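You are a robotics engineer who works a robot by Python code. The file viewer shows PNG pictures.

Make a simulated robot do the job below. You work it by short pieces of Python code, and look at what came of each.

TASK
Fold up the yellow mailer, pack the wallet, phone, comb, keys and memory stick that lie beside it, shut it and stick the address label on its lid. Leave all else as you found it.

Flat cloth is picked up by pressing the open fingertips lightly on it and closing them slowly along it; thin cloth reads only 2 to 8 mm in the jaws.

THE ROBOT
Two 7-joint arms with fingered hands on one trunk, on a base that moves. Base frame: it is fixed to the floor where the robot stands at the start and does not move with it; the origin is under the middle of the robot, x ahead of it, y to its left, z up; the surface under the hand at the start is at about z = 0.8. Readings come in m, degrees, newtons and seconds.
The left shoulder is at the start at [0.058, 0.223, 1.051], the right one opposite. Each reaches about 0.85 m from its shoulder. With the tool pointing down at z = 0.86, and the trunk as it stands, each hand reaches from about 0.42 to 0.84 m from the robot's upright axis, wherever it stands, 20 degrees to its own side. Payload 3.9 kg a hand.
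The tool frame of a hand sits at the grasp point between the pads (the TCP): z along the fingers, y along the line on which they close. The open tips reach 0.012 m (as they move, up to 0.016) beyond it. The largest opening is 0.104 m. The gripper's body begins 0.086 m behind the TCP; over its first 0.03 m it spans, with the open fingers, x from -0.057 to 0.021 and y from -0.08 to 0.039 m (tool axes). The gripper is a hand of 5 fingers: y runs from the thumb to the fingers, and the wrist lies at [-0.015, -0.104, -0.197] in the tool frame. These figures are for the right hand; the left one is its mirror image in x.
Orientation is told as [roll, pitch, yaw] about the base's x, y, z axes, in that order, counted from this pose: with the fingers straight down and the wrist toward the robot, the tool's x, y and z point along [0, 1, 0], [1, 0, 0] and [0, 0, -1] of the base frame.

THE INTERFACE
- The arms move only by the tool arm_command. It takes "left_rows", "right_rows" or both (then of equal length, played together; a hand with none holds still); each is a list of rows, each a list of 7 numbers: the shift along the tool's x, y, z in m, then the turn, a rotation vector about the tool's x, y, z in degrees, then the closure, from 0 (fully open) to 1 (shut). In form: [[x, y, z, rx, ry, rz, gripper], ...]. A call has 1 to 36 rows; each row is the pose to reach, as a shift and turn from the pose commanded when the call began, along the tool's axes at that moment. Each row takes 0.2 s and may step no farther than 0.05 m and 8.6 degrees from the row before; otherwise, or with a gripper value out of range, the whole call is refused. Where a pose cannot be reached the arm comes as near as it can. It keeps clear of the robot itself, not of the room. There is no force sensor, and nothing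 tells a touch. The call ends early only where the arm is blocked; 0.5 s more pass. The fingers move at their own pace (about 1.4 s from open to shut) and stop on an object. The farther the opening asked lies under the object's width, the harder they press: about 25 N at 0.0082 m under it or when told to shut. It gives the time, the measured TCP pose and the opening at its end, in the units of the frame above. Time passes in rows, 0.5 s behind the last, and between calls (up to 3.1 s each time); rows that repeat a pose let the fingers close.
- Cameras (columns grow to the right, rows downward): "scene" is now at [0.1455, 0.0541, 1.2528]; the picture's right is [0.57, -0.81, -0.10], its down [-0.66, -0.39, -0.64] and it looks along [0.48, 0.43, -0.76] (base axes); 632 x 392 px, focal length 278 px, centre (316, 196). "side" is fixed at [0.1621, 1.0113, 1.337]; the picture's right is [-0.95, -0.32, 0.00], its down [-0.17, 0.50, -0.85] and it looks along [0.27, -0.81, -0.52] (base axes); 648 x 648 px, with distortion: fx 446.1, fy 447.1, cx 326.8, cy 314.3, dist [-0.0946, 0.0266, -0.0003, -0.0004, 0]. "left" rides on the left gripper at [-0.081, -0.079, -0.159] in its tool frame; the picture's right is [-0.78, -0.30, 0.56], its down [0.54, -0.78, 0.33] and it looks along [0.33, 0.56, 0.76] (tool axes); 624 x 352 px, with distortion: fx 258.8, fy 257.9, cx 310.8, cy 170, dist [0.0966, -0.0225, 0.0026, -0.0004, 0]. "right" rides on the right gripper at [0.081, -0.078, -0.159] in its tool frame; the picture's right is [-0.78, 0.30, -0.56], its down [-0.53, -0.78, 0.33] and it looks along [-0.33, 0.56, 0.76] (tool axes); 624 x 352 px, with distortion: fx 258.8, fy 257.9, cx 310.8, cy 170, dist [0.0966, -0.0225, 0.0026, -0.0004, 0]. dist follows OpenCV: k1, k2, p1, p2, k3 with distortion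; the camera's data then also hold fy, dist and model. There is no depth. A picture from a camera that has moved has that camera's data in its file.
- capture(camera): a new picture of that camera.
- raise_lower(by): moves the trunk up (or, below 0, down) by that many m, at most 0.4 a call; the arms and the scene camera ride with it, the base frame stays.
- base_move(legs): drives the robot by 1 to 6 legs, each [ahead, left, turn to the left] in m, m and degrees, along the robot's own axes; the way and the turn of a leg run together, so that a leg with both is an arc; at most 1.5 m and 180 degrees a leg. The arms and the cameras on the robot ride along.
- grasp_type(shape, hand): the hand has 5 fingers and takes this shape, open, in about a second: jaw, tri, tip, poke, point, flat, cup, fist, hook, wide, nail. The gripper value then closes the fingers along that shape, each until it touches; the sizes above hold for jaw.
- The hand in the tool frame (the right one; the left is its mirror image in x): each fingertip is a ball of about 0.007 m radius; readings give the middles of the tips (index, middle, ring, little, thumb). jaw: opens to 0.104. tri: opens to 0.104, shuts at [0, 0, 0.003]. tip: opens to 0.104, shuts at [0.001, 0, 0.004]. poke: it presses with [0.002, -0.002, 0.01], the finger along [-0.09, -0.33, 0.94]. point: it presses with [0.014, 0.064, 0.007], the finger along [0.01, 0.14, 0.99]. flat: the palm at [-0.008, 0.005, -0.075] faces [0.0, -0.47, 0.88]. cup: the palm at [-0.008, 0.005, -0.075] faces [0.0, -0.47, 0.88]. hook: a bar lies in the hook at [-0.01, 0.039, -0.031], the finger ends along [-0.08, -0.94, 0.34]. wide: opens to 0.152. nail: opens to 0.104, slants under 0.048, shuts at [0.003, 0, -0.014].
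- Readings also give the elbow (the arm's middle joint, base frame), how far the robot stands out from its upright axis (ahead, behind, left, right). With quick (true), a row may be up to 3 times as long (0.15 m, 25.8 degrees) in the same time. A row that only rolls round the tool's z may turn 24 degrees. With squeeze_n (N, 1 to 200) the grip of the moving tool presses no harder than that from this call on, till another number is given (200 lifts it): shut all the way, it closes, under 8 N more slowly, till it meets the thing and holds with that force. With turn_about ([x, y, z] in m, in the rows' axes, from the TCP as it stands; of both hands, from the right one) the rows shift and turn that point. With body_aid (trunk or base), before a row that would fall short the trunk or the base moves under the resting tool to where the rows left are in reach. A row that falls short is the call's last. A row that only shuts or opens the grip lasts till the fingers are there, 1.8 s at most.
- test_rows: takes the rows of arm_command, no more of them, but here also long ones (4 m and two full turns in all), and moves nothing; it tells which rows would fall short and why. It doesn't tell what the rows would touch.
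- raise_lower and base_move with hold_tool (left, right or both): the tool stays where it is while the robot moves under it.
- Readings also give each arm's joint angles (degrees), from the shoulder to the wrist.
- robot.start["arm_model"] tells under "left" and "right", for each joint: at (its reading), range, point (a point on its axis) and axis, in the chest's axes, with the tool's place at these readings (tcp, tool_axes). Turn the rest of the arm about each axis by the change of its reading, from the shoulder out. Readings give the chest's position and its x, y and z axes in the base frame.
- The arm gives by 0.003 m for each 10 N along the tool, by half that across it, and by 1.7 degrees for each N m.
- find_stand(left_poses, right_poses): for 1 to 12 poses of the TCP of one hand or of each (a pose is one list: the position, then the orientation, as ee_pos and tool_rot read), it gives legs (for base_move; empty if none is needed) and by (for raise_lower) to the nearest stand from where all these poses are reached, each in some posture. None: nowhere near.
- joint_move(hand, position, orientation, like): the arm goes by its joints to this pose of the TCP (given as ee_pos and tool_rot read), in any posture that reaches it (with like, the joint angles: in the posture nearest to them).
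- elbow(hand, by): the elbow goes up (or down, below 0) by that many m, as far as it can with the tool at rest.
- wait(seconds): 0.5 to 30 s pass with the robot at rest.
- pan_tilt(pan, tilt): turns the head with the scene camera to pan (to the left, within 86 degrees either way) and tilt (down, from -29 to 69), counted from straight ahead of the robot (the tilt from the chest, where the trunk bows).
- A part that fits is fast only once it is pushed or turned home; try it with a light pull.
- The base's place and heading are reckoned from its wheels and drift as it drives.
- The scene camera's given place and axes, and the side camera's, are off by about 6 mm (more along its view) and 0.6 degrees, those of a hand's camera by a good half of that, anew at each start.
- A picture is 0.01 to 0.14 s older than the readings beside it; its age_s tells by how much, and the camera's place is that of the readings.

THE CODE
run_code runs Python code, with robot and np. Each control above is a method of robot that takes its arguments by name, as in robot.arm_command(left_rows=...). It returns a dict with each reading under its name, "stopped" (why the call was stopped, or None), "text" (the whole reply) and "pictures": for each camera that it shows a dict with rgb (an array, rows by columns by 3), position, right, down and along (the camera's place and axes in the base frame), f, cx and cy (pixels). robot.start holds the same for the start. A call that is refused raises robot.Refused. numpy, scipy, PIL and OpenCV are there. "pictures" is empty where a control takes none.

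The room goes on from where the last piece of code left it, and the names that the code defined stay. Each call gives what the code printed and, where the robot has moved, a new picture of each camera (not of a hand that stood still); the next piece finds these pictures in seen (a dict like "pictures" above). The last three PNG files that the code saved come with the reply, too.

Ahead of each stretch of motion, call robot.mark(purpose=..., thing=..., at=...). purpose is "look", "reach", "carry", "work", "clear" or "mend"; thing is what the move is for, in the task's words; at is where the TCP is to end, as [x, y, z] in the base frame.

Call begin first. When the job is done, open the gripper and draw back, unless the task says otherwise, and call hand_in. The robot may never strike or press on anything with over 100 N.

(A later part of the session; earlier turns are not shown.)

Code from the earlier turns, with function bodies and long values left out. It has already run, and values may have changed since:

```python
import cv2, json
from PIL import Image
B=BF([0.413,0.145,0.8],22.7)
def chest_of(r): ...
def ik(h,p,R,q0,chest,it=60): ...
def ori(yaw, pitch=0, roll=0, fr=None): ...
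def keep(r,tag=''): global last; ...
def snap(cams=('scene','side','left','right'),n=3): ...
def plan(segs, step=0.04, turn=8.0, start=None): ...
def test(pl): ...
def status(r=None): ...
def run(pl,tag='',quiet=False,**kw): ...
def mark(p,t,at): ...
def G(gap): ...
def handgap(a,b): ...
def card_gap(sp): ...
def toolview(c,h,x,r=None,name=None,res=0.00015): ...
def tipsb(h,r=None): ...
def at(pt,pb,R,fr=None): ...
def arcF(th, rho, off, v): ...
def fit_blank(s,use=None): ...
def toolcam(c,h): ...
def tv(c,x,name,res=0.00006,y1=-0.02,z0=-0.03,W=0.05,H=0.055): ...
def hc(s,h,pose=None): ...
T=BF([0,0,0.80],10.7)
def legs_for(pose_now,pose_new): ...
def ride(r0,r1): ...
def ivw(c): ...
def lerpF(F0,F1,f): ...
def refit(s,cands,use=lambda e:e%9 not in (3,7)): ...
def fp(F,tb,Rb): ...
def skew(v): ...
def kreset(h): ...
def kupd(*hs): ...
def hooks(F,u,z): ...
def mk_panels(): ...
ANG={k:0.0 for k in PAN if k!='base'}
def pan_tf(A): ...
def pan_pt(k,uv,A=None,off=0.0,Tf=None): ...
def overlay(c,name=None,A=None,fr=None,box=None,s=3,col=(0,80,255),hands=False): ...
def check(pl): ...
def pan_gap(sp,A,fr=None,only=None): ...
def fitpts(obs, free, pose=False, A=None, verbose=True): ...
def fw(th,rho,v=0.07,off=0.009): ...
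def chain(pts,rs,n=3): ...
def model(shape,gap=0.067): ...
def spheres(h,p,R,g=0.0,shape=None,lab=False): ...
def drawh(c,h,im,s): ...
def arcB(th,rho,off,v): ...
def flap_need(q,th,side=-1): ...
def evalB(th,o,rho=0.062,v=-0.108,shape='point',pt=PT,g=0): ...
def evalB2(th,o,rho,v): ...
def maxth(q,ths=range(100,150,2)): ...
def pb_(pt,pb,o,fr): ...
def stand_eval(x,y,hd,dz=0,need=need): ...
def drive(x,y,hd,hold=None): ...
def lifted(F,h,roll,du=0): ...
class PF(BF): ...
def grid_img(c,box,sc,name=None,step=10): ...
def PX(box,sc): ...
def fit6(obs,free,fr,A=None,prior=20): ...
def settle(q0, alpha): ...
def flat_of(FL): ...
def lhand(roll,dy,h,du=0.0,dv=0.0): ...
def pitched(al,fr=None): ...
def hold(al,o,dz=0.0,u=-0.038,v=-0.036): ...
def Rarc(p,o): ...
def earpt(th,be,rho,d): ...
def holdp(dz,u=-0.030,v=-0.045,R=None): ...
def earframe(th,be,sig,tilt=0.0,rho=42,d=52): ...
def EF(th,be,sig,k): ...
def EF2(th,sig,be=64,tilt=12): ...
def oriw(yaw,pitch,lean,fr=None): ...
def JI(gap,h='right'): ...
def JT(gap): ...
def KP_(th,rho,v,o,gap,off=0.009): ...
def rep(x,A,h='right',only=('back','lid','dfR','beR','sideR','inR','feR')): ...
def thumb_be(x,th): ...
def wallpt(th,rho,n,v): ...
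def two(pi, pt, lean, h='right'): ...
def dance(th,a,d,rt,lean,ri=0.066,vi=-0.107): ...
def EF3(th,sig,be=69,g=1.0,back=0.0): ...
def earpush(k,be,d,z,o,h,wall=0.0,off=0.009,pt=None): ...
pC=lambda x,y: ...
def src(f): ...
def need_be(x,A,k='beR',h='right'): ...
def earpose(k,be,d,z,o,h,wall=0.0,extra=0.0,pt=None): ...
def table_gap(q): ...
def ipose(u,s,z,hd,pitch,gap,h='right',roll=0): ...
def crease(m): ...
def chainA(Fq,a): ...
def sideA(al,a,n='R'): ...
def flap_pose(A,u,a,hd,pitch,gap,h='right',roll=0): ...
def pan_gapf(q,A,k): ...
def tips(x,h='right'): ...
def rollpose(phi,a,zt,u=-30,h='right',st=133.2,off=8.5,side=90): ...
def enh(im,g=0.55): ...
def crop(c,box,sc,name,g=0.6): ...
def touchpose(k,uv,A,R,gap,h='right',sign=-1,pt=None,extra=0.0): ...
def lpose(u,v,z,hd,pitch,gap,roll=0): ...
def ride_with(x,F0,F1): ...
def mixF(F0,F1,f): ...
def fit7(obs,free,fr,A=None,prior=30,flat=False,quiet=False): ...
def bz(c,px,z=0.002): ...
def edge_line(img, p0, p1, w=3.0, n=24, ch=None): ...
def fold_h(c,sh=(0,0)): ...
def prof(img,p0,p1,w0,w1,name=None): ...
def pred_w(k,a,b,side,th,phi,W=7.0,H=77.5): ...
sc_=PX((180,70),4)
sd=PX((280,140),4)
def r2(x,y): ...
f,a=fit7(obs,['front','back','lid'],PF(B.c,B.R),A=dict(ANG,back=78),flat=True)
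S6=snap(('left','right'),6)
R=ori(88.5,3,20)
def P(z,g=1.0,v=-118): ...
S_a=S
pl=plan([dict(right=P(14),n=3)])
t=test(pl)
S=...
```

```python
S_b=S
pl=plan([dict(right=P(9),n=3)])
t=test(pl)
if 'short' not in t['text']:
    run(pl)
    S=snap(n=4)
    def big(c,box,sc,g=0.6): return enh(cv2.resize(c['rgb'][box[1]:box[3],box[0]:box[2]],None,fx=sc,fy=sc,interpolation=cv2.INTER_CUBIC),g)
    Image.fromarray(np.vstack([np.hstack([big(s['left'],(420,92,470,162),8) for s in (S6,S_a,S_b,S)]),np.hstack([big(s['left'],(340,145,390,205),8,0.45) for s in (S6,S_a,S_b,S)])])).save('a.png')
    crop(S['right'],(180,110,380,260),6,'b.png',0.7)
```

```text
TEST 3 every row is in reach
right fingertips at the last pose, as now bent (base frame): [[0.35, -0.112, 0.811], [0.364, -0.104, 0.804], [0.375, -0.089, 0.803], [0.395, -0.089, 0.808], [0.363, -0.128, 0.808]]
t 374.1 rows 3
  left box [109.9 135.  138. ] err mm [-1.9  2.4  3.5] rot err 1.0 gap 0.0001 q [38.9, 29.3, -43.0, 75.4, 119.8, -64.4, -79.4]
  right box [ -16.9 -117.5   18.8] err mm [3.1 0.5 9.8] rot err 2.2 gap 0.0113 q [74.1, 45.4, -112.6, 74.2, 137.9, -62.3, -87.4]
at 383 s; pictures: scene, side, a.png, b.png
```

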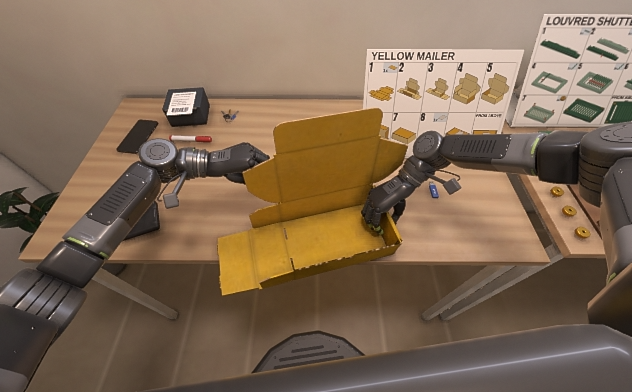

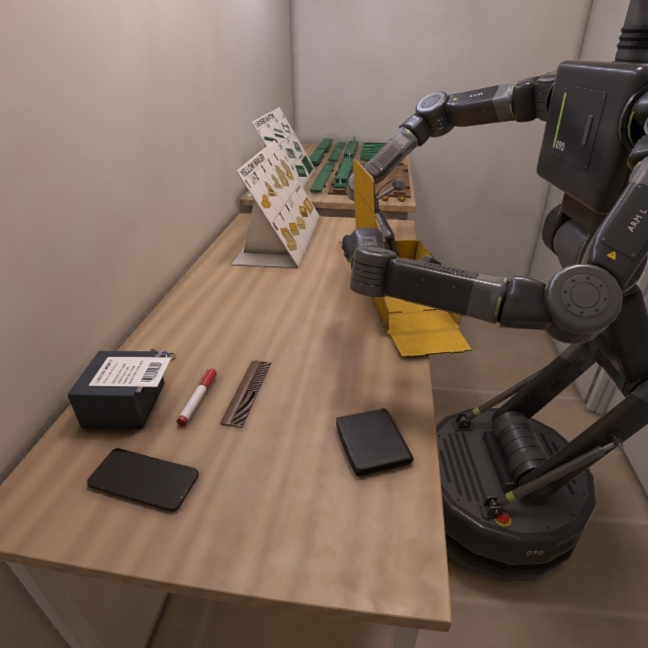

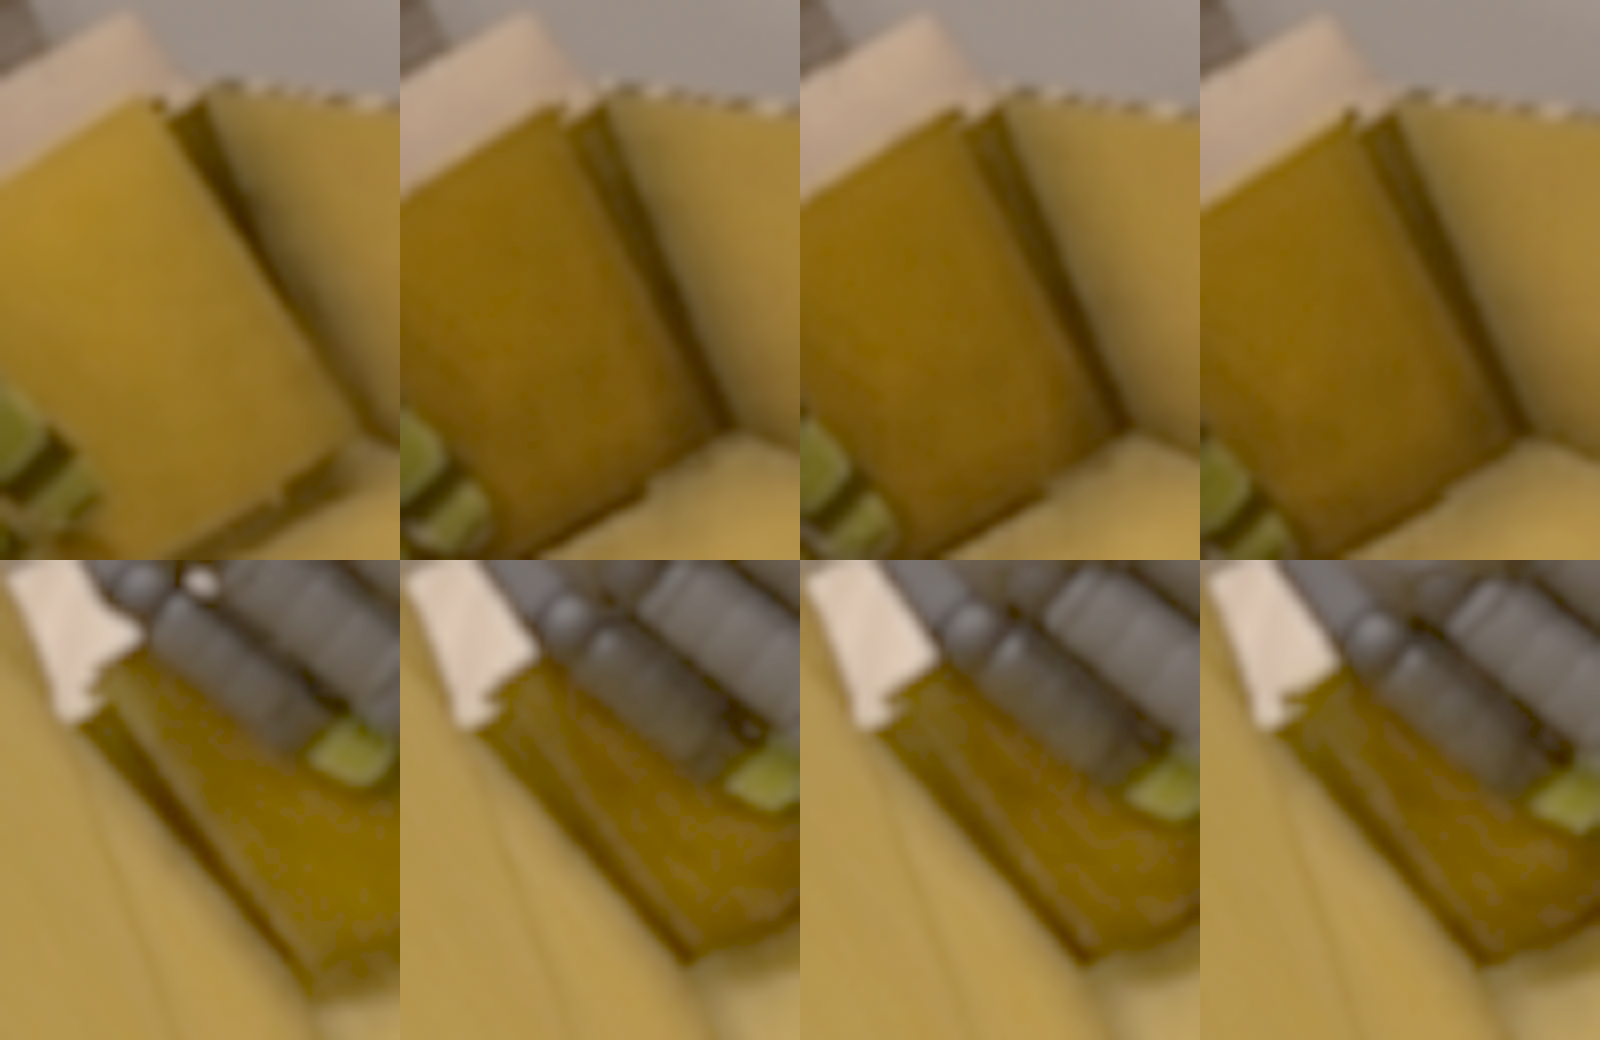

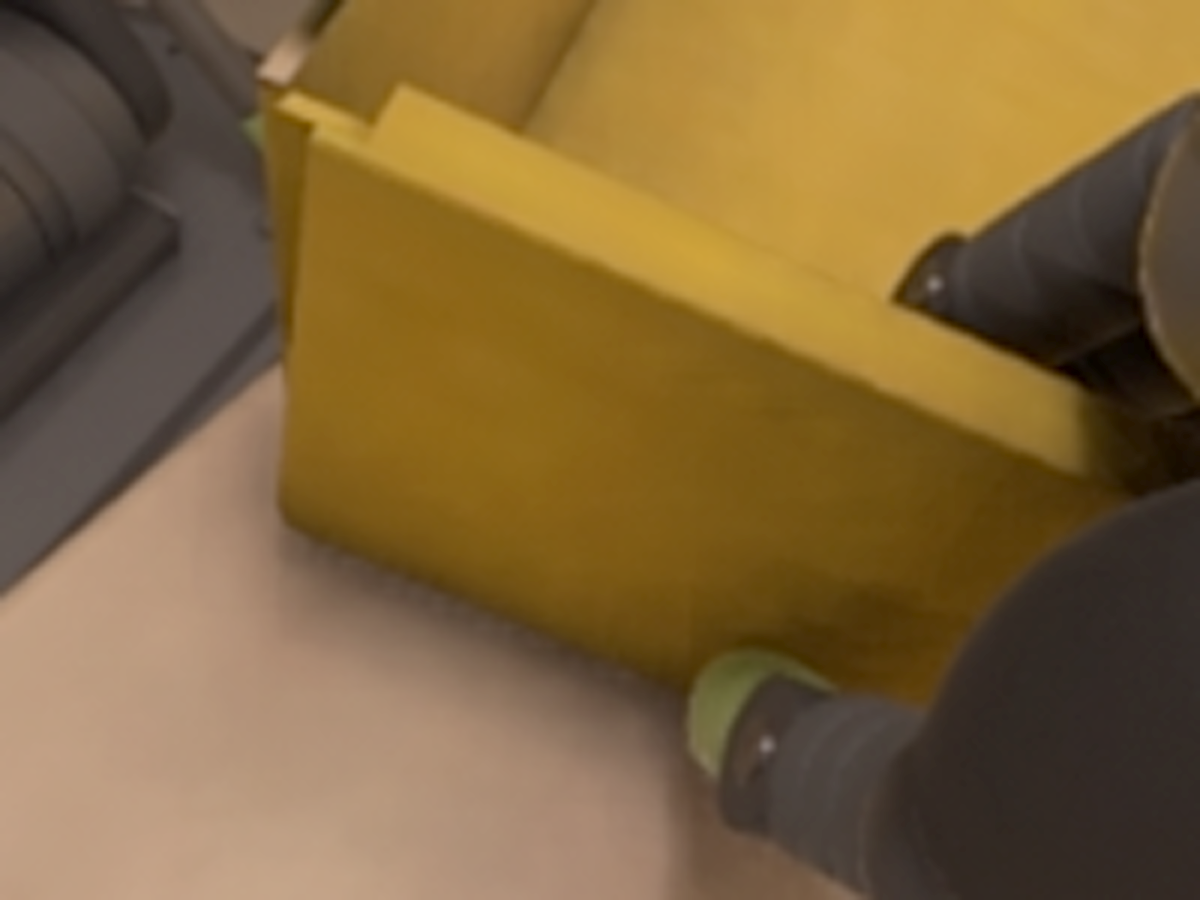

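```python
S_c=S
pl=plan([dict(right=P(9,G(0.05)),n=4),dict(right=P(40,G(0.05)),n=4)])
t=test(pl)
if 'short' not in t['text']:
    mark('clear','right inner flap of the mailer',P(40)[0])
    run(pl)
    S=snap(n=4)
    crop(S['left'],(340,90,490,210),8,'a.png',0.6)
    crop(S['scene'],(180,70,480,350),4,'c.png',0.8)
```

```text
TEST 8 every row is in reach
right fingertips at the last pose, as now bent (base frame): [[0.35, -0.112, 0.841], [0.364, -0.104, 0.835], [0.375, -0.089, 0.834], [0.395, -0.089, 0.838], [0.363, -0.127, 0.839]]
t 388.8 rows 8
  left box [110.9 133.8 136.8] err mm [-0.9  1.2  2.3] rot err 1.1 gap 0.0001 q [38.9, 29.4, -43.0, 75.6, 119.8, -64.4, -79.3]
  right box [ -19.8 -120.3   40.1] err mm [ 0.2 -2.3  0.1] rot err 0.2 gap 0.0498 q [76.2, 47.2, -112.0, 77.0, 137.3, -64.8, -83.6]
at 398 s; pictures: scene, right, side, a.png, c.png
```

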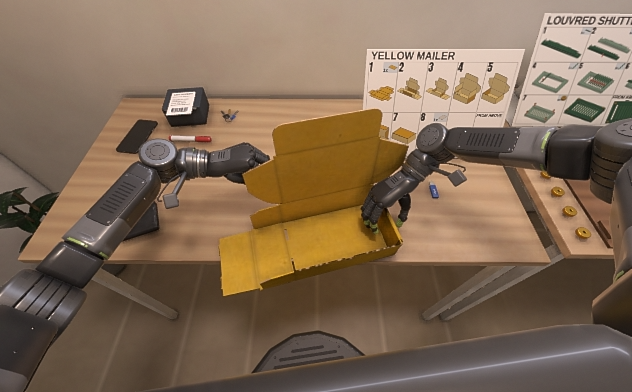

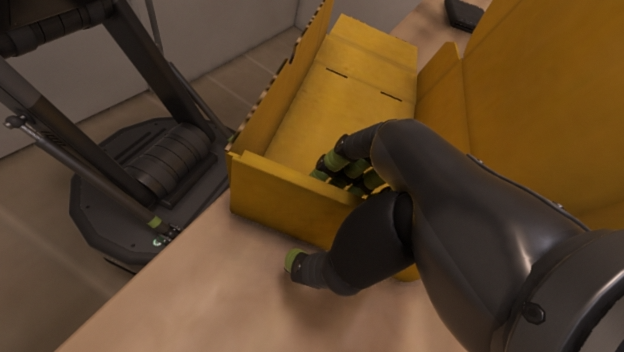

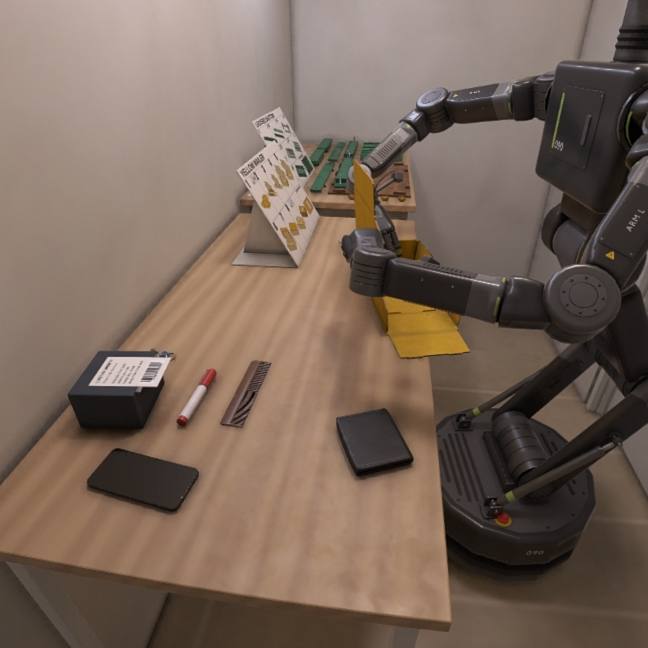

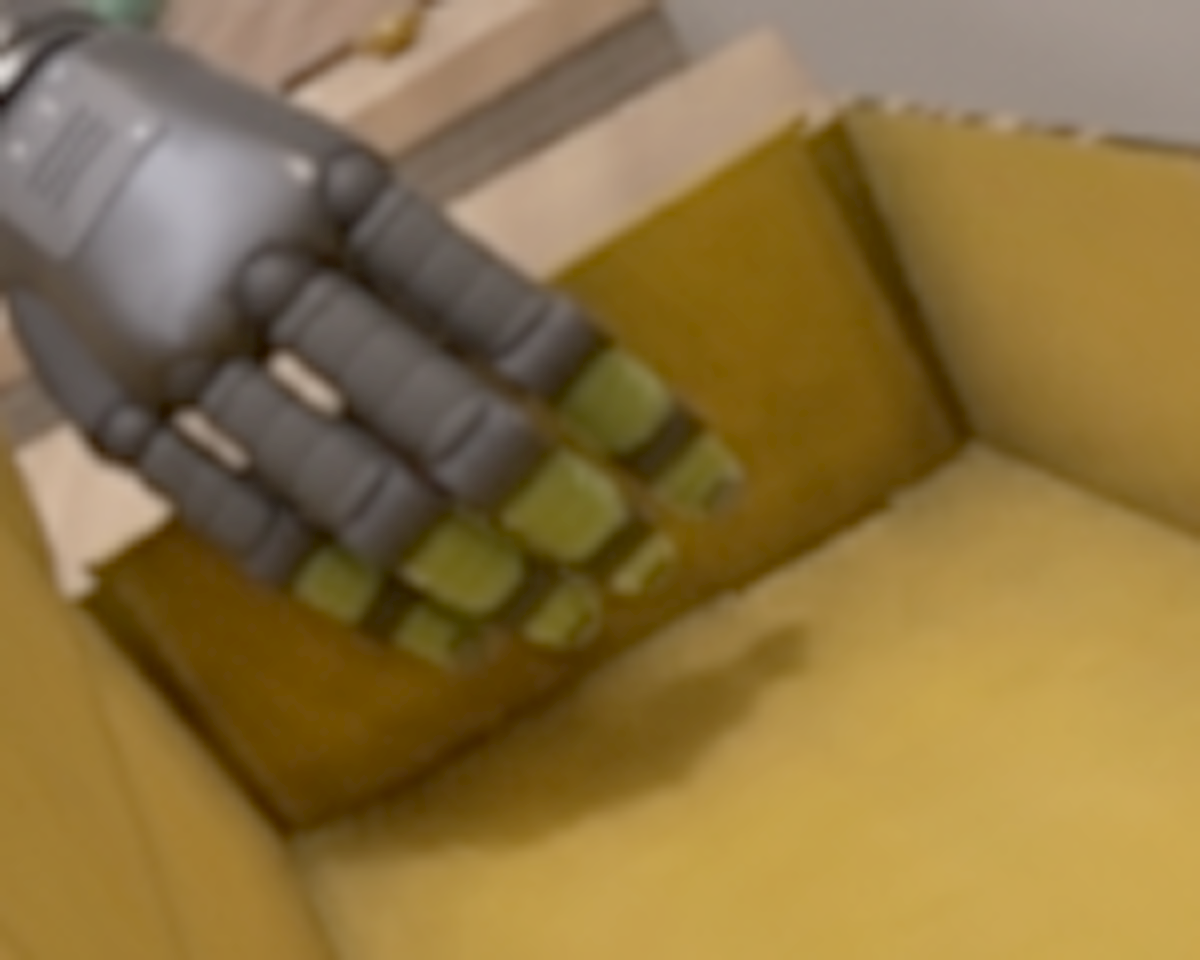

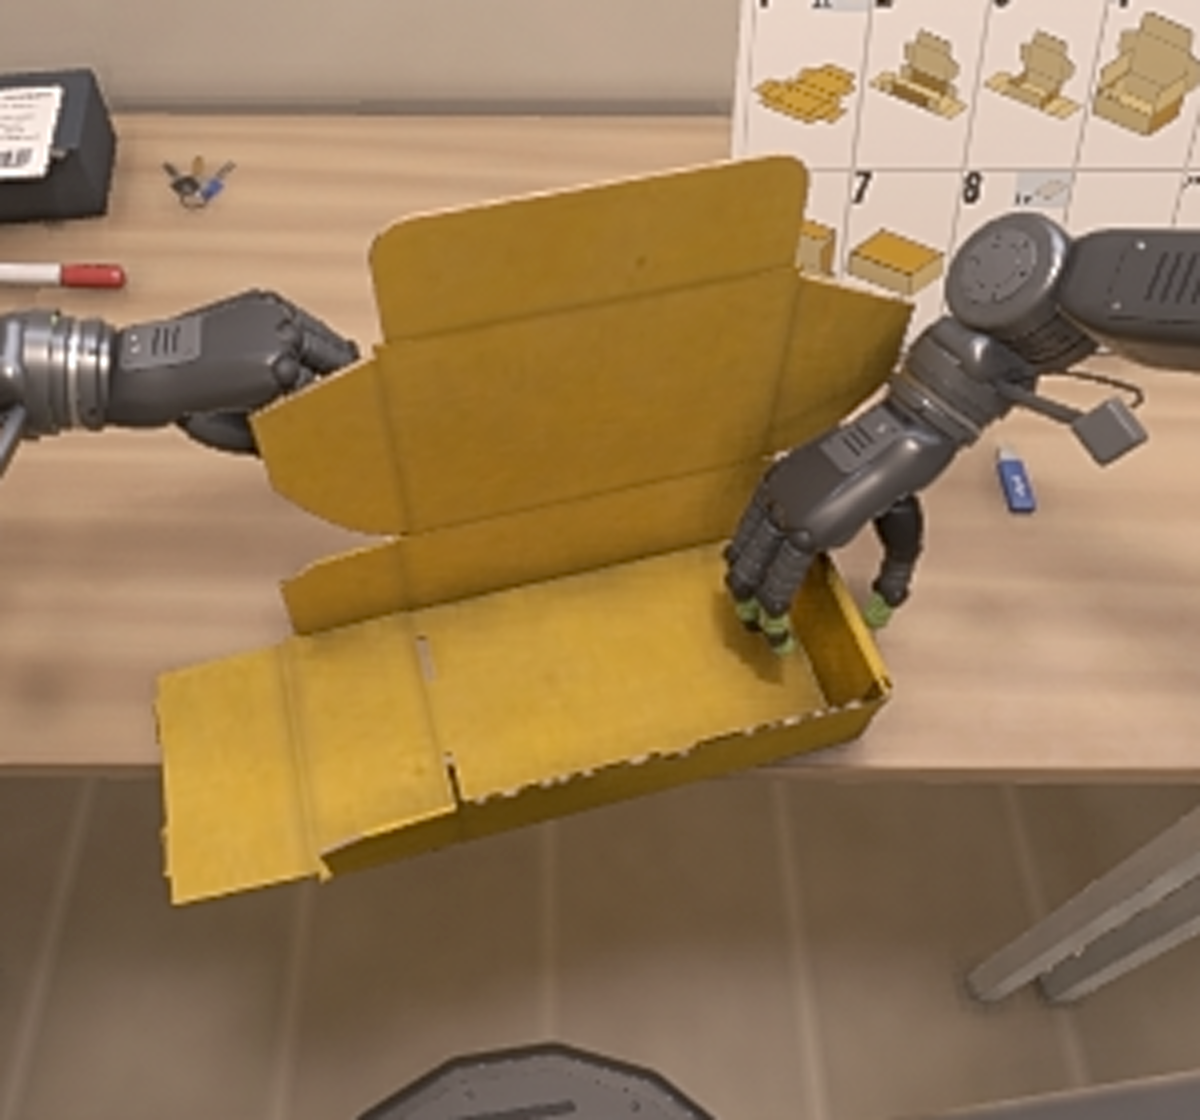

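```python
crop(S['side'],(280,140,560,400),4,'b.png',0.8)
im=np.vstack([cv2.resize(enh(S[k]['rgb'],0.7),None,fx=2,fy=2,interpolation=cv2.INTER_CUBIC) for k in ('left','right')])
Image.fromarray(im).save('c.png')
```

```text
at 398 s; pictures: b.png, c.png
```

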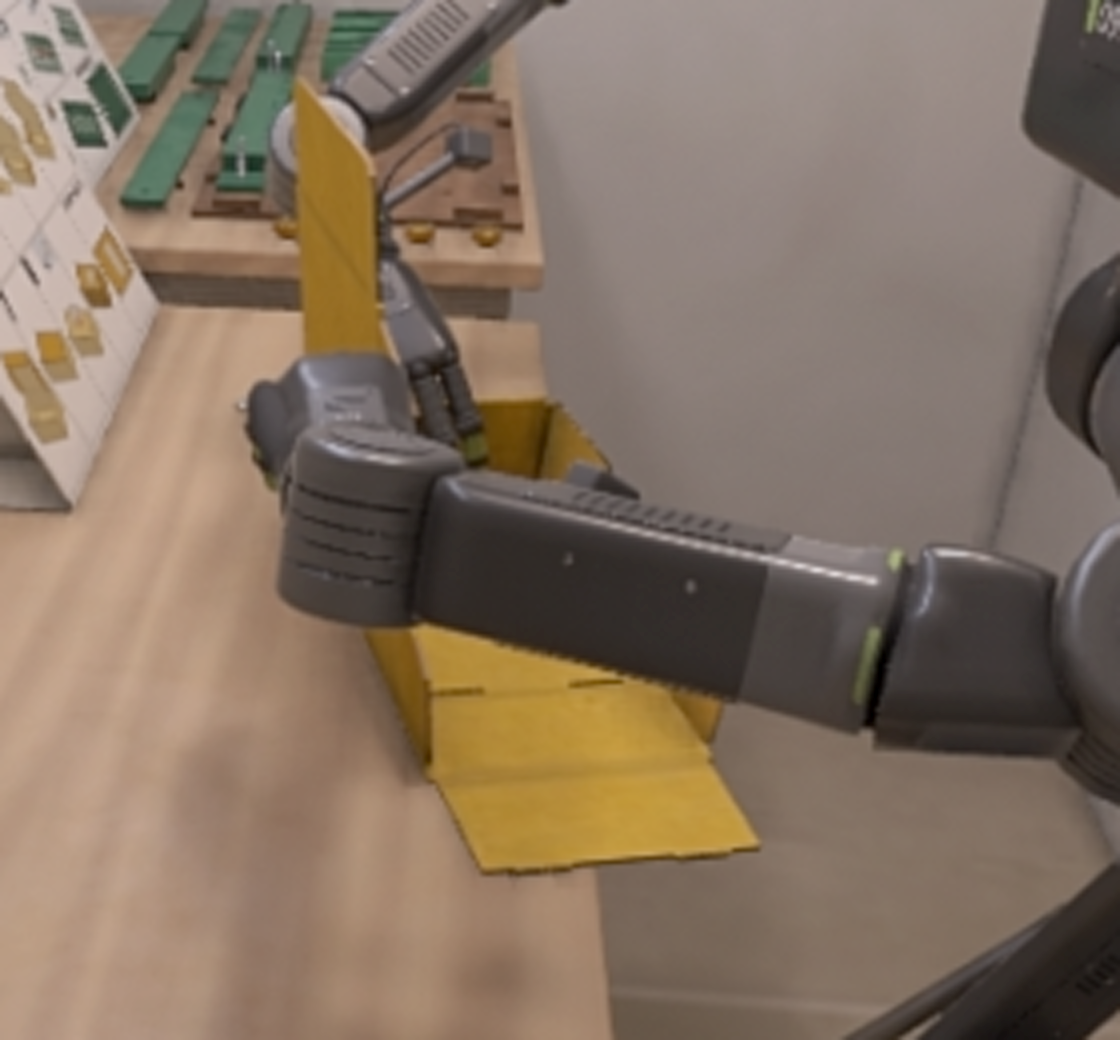

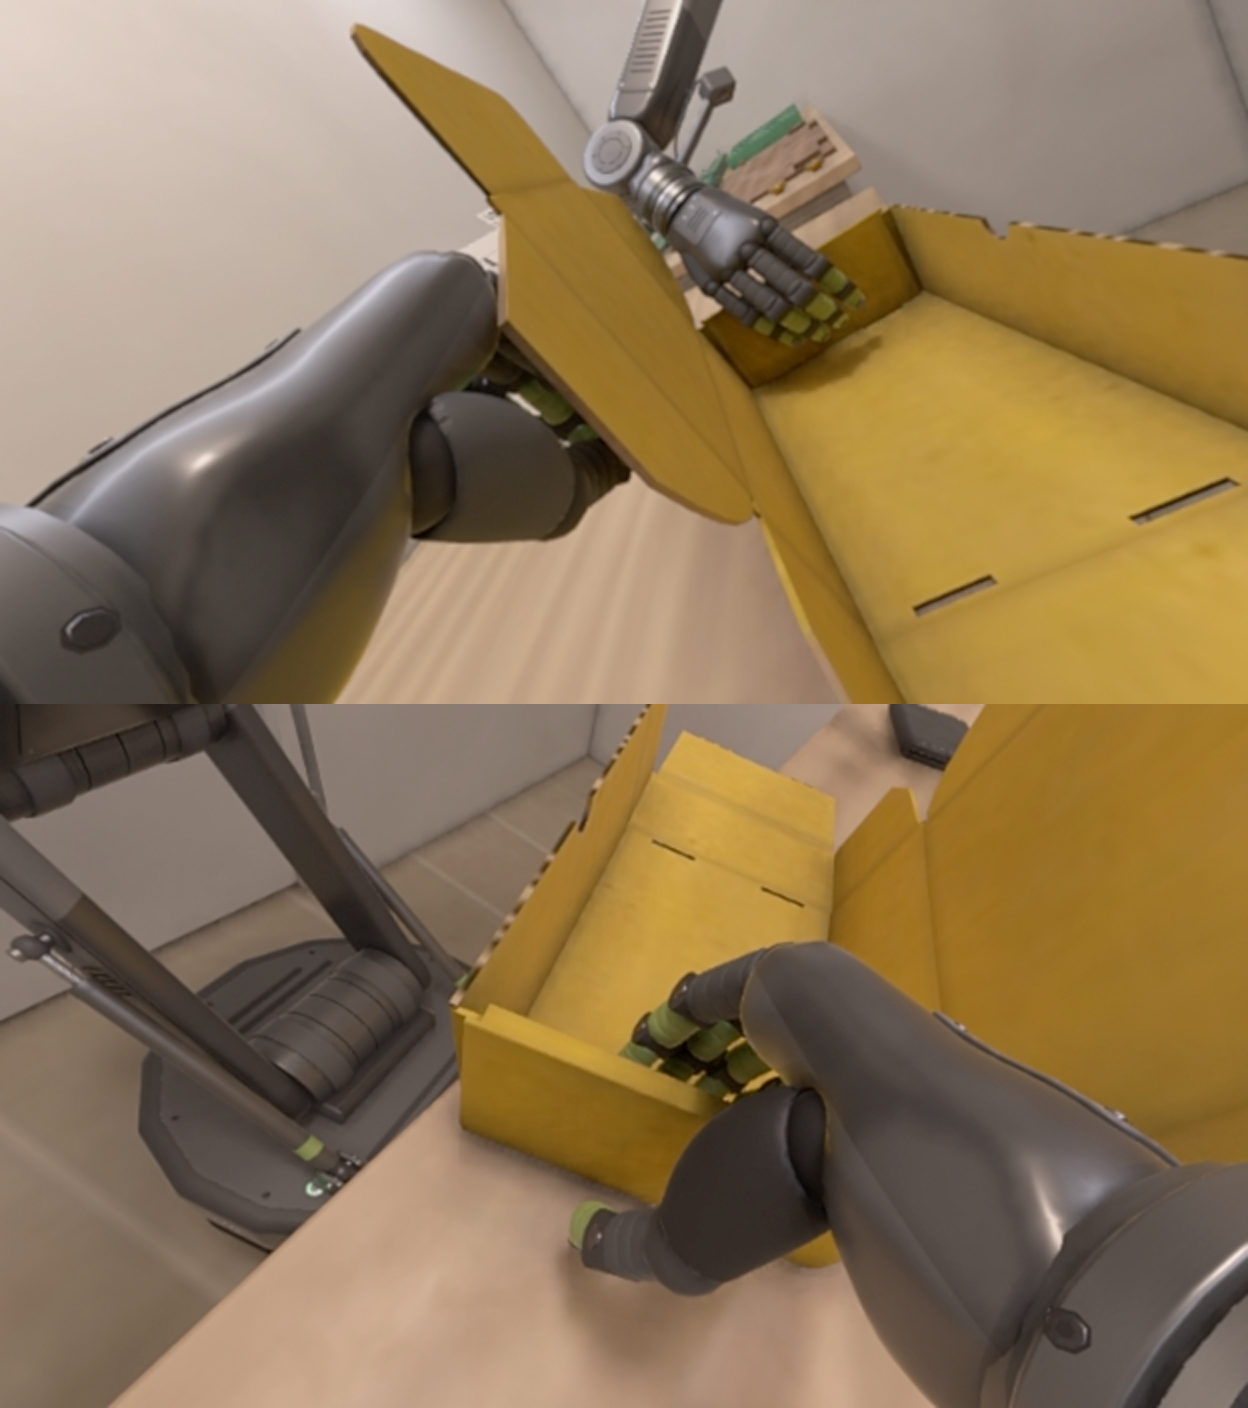

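```python
obs=[(S['scene'],'inL',(-72.7,286),sc_(173,904)),(S['scene'],'inL',(72.7,286),sc_(158,676)),
(S['side'],'inL',(72.7,286),sd(483,871)),(S['side'],'inL',(-72.7,286),sd(760,849)),
(S['scene'],'base',(79,124),sc_(412,611)),
(S['scene'],'lid',(309,113),sc_(381,346)),(S['scene'],'lid',(309,-113),sc_(800,266)),
(S['scene'],'back',(157,113),sc_(406,536)),
(S['scene'],'front',(-156,122.5),sc_(462,802)),(S['scene'],'front',(-156,-122.5),sc_(889,697)),
(S['scene'],'base',(-79,-124),sc_(864,735),-1),
(S['right'],'base',(-79,-124),r2(460,1127),-1),
(S['right'],'base',(-28,119.3),r2(694,858)),(S['right'],'base',(28,119.3),r2(762,889)),
]
f,a=fit7(obs,['front','back','lid'],PF(B.c,B.R),A=dict(ANG),flat=True)
yaw=np.degrees(np.arctan2(f.R[1,0],f.R[0,0]));B.set([f.c[0],f.c[1],T.c[2]],yaw)
ANG.update(front=85.5,back=86,lid=0,sideR=90,stripR=90,inR=90)
status()
BE=[(0,.056,.028,(-97,42,-8)),(25,.056,.028,(-87,42,-4)),(50,.056,.028,(-74,40,0)),(75,.056,.028,(-60,37,0)),(100,.057,.024,(-46,34,-4)),(120,.058,.023,(-36,32,-8)),(134,.058,.023,(-30,30,-12))]
FE=[(0,.032,.026,(-45,25,0)),(25,.040,.026,(-50,27,0)),(50,.048,.026,(-56,30,0)),(75,.054,.026,(-66,33,0)),(100,.058,.026,(-78,35,-4)),(118,.060,.024,(-86,35,-8)),(135,.060,.022,(-92,35,-12))]
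ch=chest_of(last)
LP=('back','lid','dfL','beL','feL','front','sideL','base')
XB=[];q=last['left_joint angles']
for be,d,z,o in BE:
    x,A=earpose('beL',be,d,z,o,'left');XB.append((x,A));q,e,m,pts=ik('left',x[0],x[1],q,ch,70)
    print(be,tips(x,'left'),rep(x,A,'left',LP),'ik',round(e*1000),m,np.round(q))
XF=[]
for be,d,z,o in FE:
    x,A=earpose('feL',be,d,z,o,'left');A=dict(A,beL=90);XF.append((x,A));q,e,m,pts=ik('left',x[0],x[1],q,ch,70)
    print(be,tips(x,'left'),rep(x,A,'left',LP),'ik',round(e*1000),m,np.round(q))
H=ipose(-14,68,10.5,90,-7,100);print(rep(H,ANG,only=('back','lid','dfR','stripR','sideR','inR','front')),tips(H))
```

```text
T [319.009  -61.7213   0.1858] rpy [ 0.   0.  25.9] {'front': '85.9±1.5', 'back': '84.4±2.5', 'lid': '0.3±3.8'} res [0.8 0.6 1.1 1.2 0.8 0.8 0.8 1.4 1.4 0.5 2.4 0.2 2.1 0.6]
  left box [108.2 134.3 136.8] err mm [-1.   1.2  2.3] rot err 1.1 gap 0.0001 q [38.9, 29.4, -43.0, 75.6, 119.8, -64.4, -79.3]
  right box [ -18.9 -121.6   40.1] err mm [ 0.2 -2.3  0.1] rot err 0.2 gap 0.0498 q [76.2, 47.2, -112.0, 77.0, 137.3, -64.8, -83.6]
0 (array([ 89., 178.,  28.]), array([ 97., 188.,  18.])) low 10 thumb | base 53in front 170in back 48in lid 61in feL 162in beL 0in dfL 30in sideL 15th ik 0 29.889930199563395 [  36.   20.  -34.   46.  116.  -85. -101.]
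25 (array([ 65., 177.,  30.]), array([ 71., 188.,  20.])) low 12 thumb | base 51fi front 148in back 46fi lid 59fi feL 138in beL 0in dfL 28fi sideL 10th ik 0 45.486804143143075 [ 18.  25. -24.  71. 111. -70. -93.]
50 (array([ 45., 166.,  31.]), array([ 47., 179.,  22.])) low 14 thumb | base 43in front 125in back 44fi lid 56fi feL 104th beL 0in dfL 25fi sideL 12th ik 0 47.9623736657192 [  3.  25. -19.  92. 101. -49. -84.]
75 (array([ 30., 146.,  32.]), array([ 28., 160.,  24.])) low 16 thumb | base 30in front 103in back 40fi lid 49fi feL 67th beL 0in dfL 25fi sideL 14th ik 0 39.27563989738954 [ -4.  27. -25. 105.  80. -28. -62.]
100 (array([ 23., 121.,  29.]), array([ 19., 135.,  21.])) low 12 thumb | base 13th front 70th back 31fi lid 37fi feL 40pa beL 0in dfL 26fi sideL 11th ik 0 34.548745372612444 [-10.  17. -24. 109.  44. -26. -31.]
120 (array([ 26., 101.,  28.]), array([ 19., 113.,  20.])) low 11 thumb | base 10th front 54th back 22fi lid 27fi feL 24fl beL 0in dfL 23fi sideL 12th ik 0 30.667134868366357 [-12.   8. -22. 110.  27. -28. -19.]
134 (array([32., 89., 27.]), array([ 24., 101.,  19.])) low 11 thumb | base 9th front 51pa back 15fi lid 20fi feL 21fl beL 0in dfL 18fi sideL 15fi ik 0 27.883686942294254 [-11.   5. -23. 109.  18. -30.  -8.]
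0 (array([-127.,  154.,   23.]), array([-132.,  168.,   18.])) low 9 thumb | base 51fi front 35fi back 177fi lid 181fi feL 0fi beL 107fi dfL 172fi sideL 26fi ik 0 15.08094380810968 [-36.  21. -27. 129.   7. -26.  -9.]
25 (array([-92., 171.,  26.]), array([-96., 186.,  20.])) low 11 thumb | base 47in front 33in back 150fi lid 155fi feL 0fi beL 87fi dfL 140fi sideL 16fi ik 0 17.698160565449 [-25.  33. -30. 126.  16. -23.  -4.]
50 (array([-56., 166.,  29.]), array([-58., 181.,  22.])) low 14 thumb | base 42in front 40in back 115fi lid 120fi feL 0fi beL 60fi dfL 102fi sideL 12th ik 0 23.497962326761396 [-11.  42. -39. 121.  26. -16.  -3.]
75 (array([-33., 148.,  30.]), array([-33., 163.,  23.])) low 15 thumb | base 30in front 47in back 81fi lid 86fi feL 0in beL 31fi dfL 70fi sideL 13th ik 0 31.346621155329572 [ 14.  50. -62. 113.  42.  -5.  -7.]
100 (array([-23., 121.,  31.]), array([-20., 135.,  23.])) low 15 thumb | base 16th front 50in back 49fi lid 52fi feL 0in beL -3fi dfL 47fi sideL 13th ik 0 39.147186714902986 [  56.   46. -108.  101.   41.   16.   13.]
118 (array([-25., 102.,  29.]), array([-19., 115.,  21.])) low 12 thumb | base 11th front 48in back 41fi lid 42fi feL 0in beL -2fi dfL 39fi sideL 13th ik 0 30.262343953245193 [  64.   38. -117.   93.   24.   26.   36.]
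135 (array([-33.,  86.,  26.]), array([-26.,  98.,  18.])) low 9 thumb | base 8th front 40in back 40fi lid 39fi feL 0in beL 2pa dfL 39fi sideL 14th ik 0 31.257311465216986 [  64.   33. -116.   85.   10.   33.   53.]
low 2 fing | front 57in back 37fi lid 37fi dfR 28wr sideR 13th stripR 13th inR 14pa (array([-14., -68.,  10.]), array([  -8., -182.,   26.]))
at 398 s; pictures: none, as the robot has not moved
```

```python
kupd('right')
BE[0]=(0,.056,.028,(-91,42,-8));BE[1]=(25,.056,.028,(-85,42,-4))
XB=[earpose('beL',be,d,z,o,'left') for be,d,z,o in BE]
L1=lpose(112,172,85,-92,42,0,-6);L2=lpose(100,178,30,-91,42,0,-8)
H1=ipose(-14,72,30,90,-4,92,roll=6);H2=ipose(-14,68,13,90,-7,100);H3=ipose(-14,68,0.5,90,-7,100)
pa=plan([dict(left=L1,right=H1,n=4),dict(left=L2,right=H2,n=3),dict(right=H3,left=L2,n=2)])
for i in range(len(pa['left'])): print(i,rep(pa['left'][i],ANG,'left',('back','lid','dfL','beL')),' || ',rep(pa['right'][i],ANG,only=('dfR','stripR','sideR','inR')))
st={h:pa[h][-1] for h in pa}
pb=plan([dict(left=x,n=2) for x,A in XB],start=st)
t=test({'left':pa['left']+pb['left'],'right':pa['right']+[pa['right'][-1]]*len(pb['left'])})
```

```text
0 low 106 thumb | back 44th lid 22in beL 40th dfL 6in  ||  low 24 fing | dfR 1fl sideR 18pa stripR 16pa inR 16pa
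1 low 93 thumb | back 40in lid 33in beL 32th dfL 10in  ||  low 24 fing | dfR 5fl sideR 21pa stripR 18pa inR 18pa
2 low 80 thumb | back 42in lid 45in beL 27th dfL 14in  ||  low 22 fing | dfR 10fl sideR 23pa stripR 20pa inR 20pa
3 low 67 thumb | back 49in lid 57in beL 22in dfL 17in  ||  low 20 fing | dfR 16fl sideR 25pa stripR 22pa inR 22pa
4 low 48 thumb | back 49in lid 58in beL 16in dfL 17in  ||  low 15 fing | dfR 21fl sideR 22th stripR 20pa inR 20pa
5 low 30 thumb | back 50in lid 60in beL 13in dfL 22in  ||  low 10 fing | dfR 25wr sideR 19th stripR 18pa inR 18pa
6 low 12 thumb | back 51in lid 63in beL 10in dfL 32in  ||  low 5 fing | dfR 28wr sideR 15th stripR 15th inR 16pa
7 low 12 thumb | back 51in lid 63in beL 10in dfL 32in  ||  low -2 fing | dfR 26wr sideR 10th stripR 10th inR 10pa
8 low 12 thumb | back 51in lid 63in beL 10in dfL 32in  ||  low -8 fing | dfR 25wr sideR 6th stripR 5pa inR 5pa
TEST 23 every row is in reach
left fingertips at the last pose, as now bent (base frame): [[0.314, 0.093, 0.827], [0.316, 0.111, 0.824], [0.318, 0.127, 0.824], [0.315, 0.146, 0.833], [0.31, 0.102, 0.826]]
right fingertips at the last pose, as now bent (base frame): [[0.353, -0.091, 0.804], [0.368, -0.084, 0.804], [0.382, -0.075, 0.808], [0.394, -0.066, 0.819], [0.386, -0.146, 0.813]]
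at 400 s; pictures: scene, side
```

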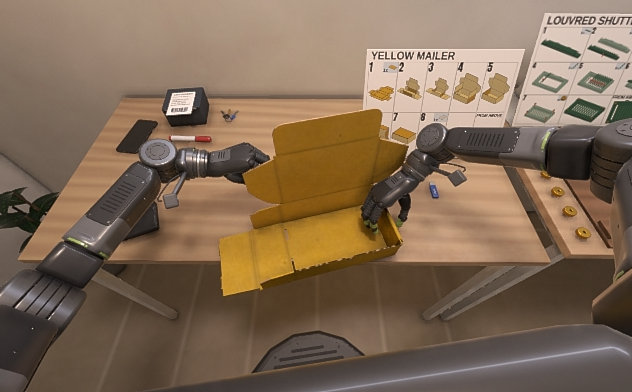

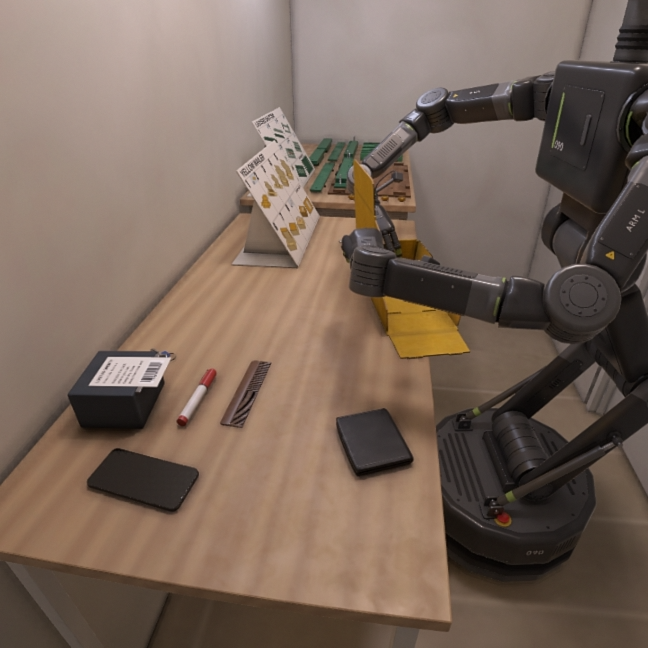

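```python
mark('reach','left back ear of the mailer',L2[0])
r=run(pa,squeeze_n=200)
if not r['stopped']:
    mark('work','left back ear of the mailer',XB[-1][0][0])
    run(plan([dict(left=x,n=2) for x,A in XB]))
    S=snap()
    crop(S['scene'],(180,70,480,350),4,'a.png',0.8)
    crop(S['side'],(280,140,560,400),4,'b.png',0.8)
    im=np.vstack([cv2.resize(enh(S[k]['rgb'],0.7),None,fx=2,fy=2,interpolation=cv2.INTER_CUBIC) for k in ('left','right')])
    Image.fromarray(im).save('c.png')
```

```text
t 404.2 rows 9
  left box [104.8 188.7  29.9] err mm [-1.7  4.2  3. ] rot err 1.3 gap 0.0001 q [33.6, 26.2, -40.8, 54.3, 125.2, -73.5, -99.2]
  right box [  -6.7 -119.6   19.9] err mm [1.3 4.6 9.5] rot err 1.8 gap 0.0992 q [79.9, 52.7, -117.5, 93.5, 118.8, -40.3, -78.5]
t 408.1 rows 14
  left box [30.4 99.  28.9] err mm [1.2 0.9 3.8] rot err 1.3 gap 0.0001 q [34.8, 36.0, -87.5, 109.1, 145.6, 45.0, -83.5]
  right box [  -6.1 -122.6   19.4] err mm [1.9 1.6 9. ] rot err 1.7 gap 0.0994 q [80.0, 52.8, -117.6, 93.5, 118.7, -40.4, -78.5]
at 408 s; pictures: scene, right, left, side, a.png, b.png, c.png
```

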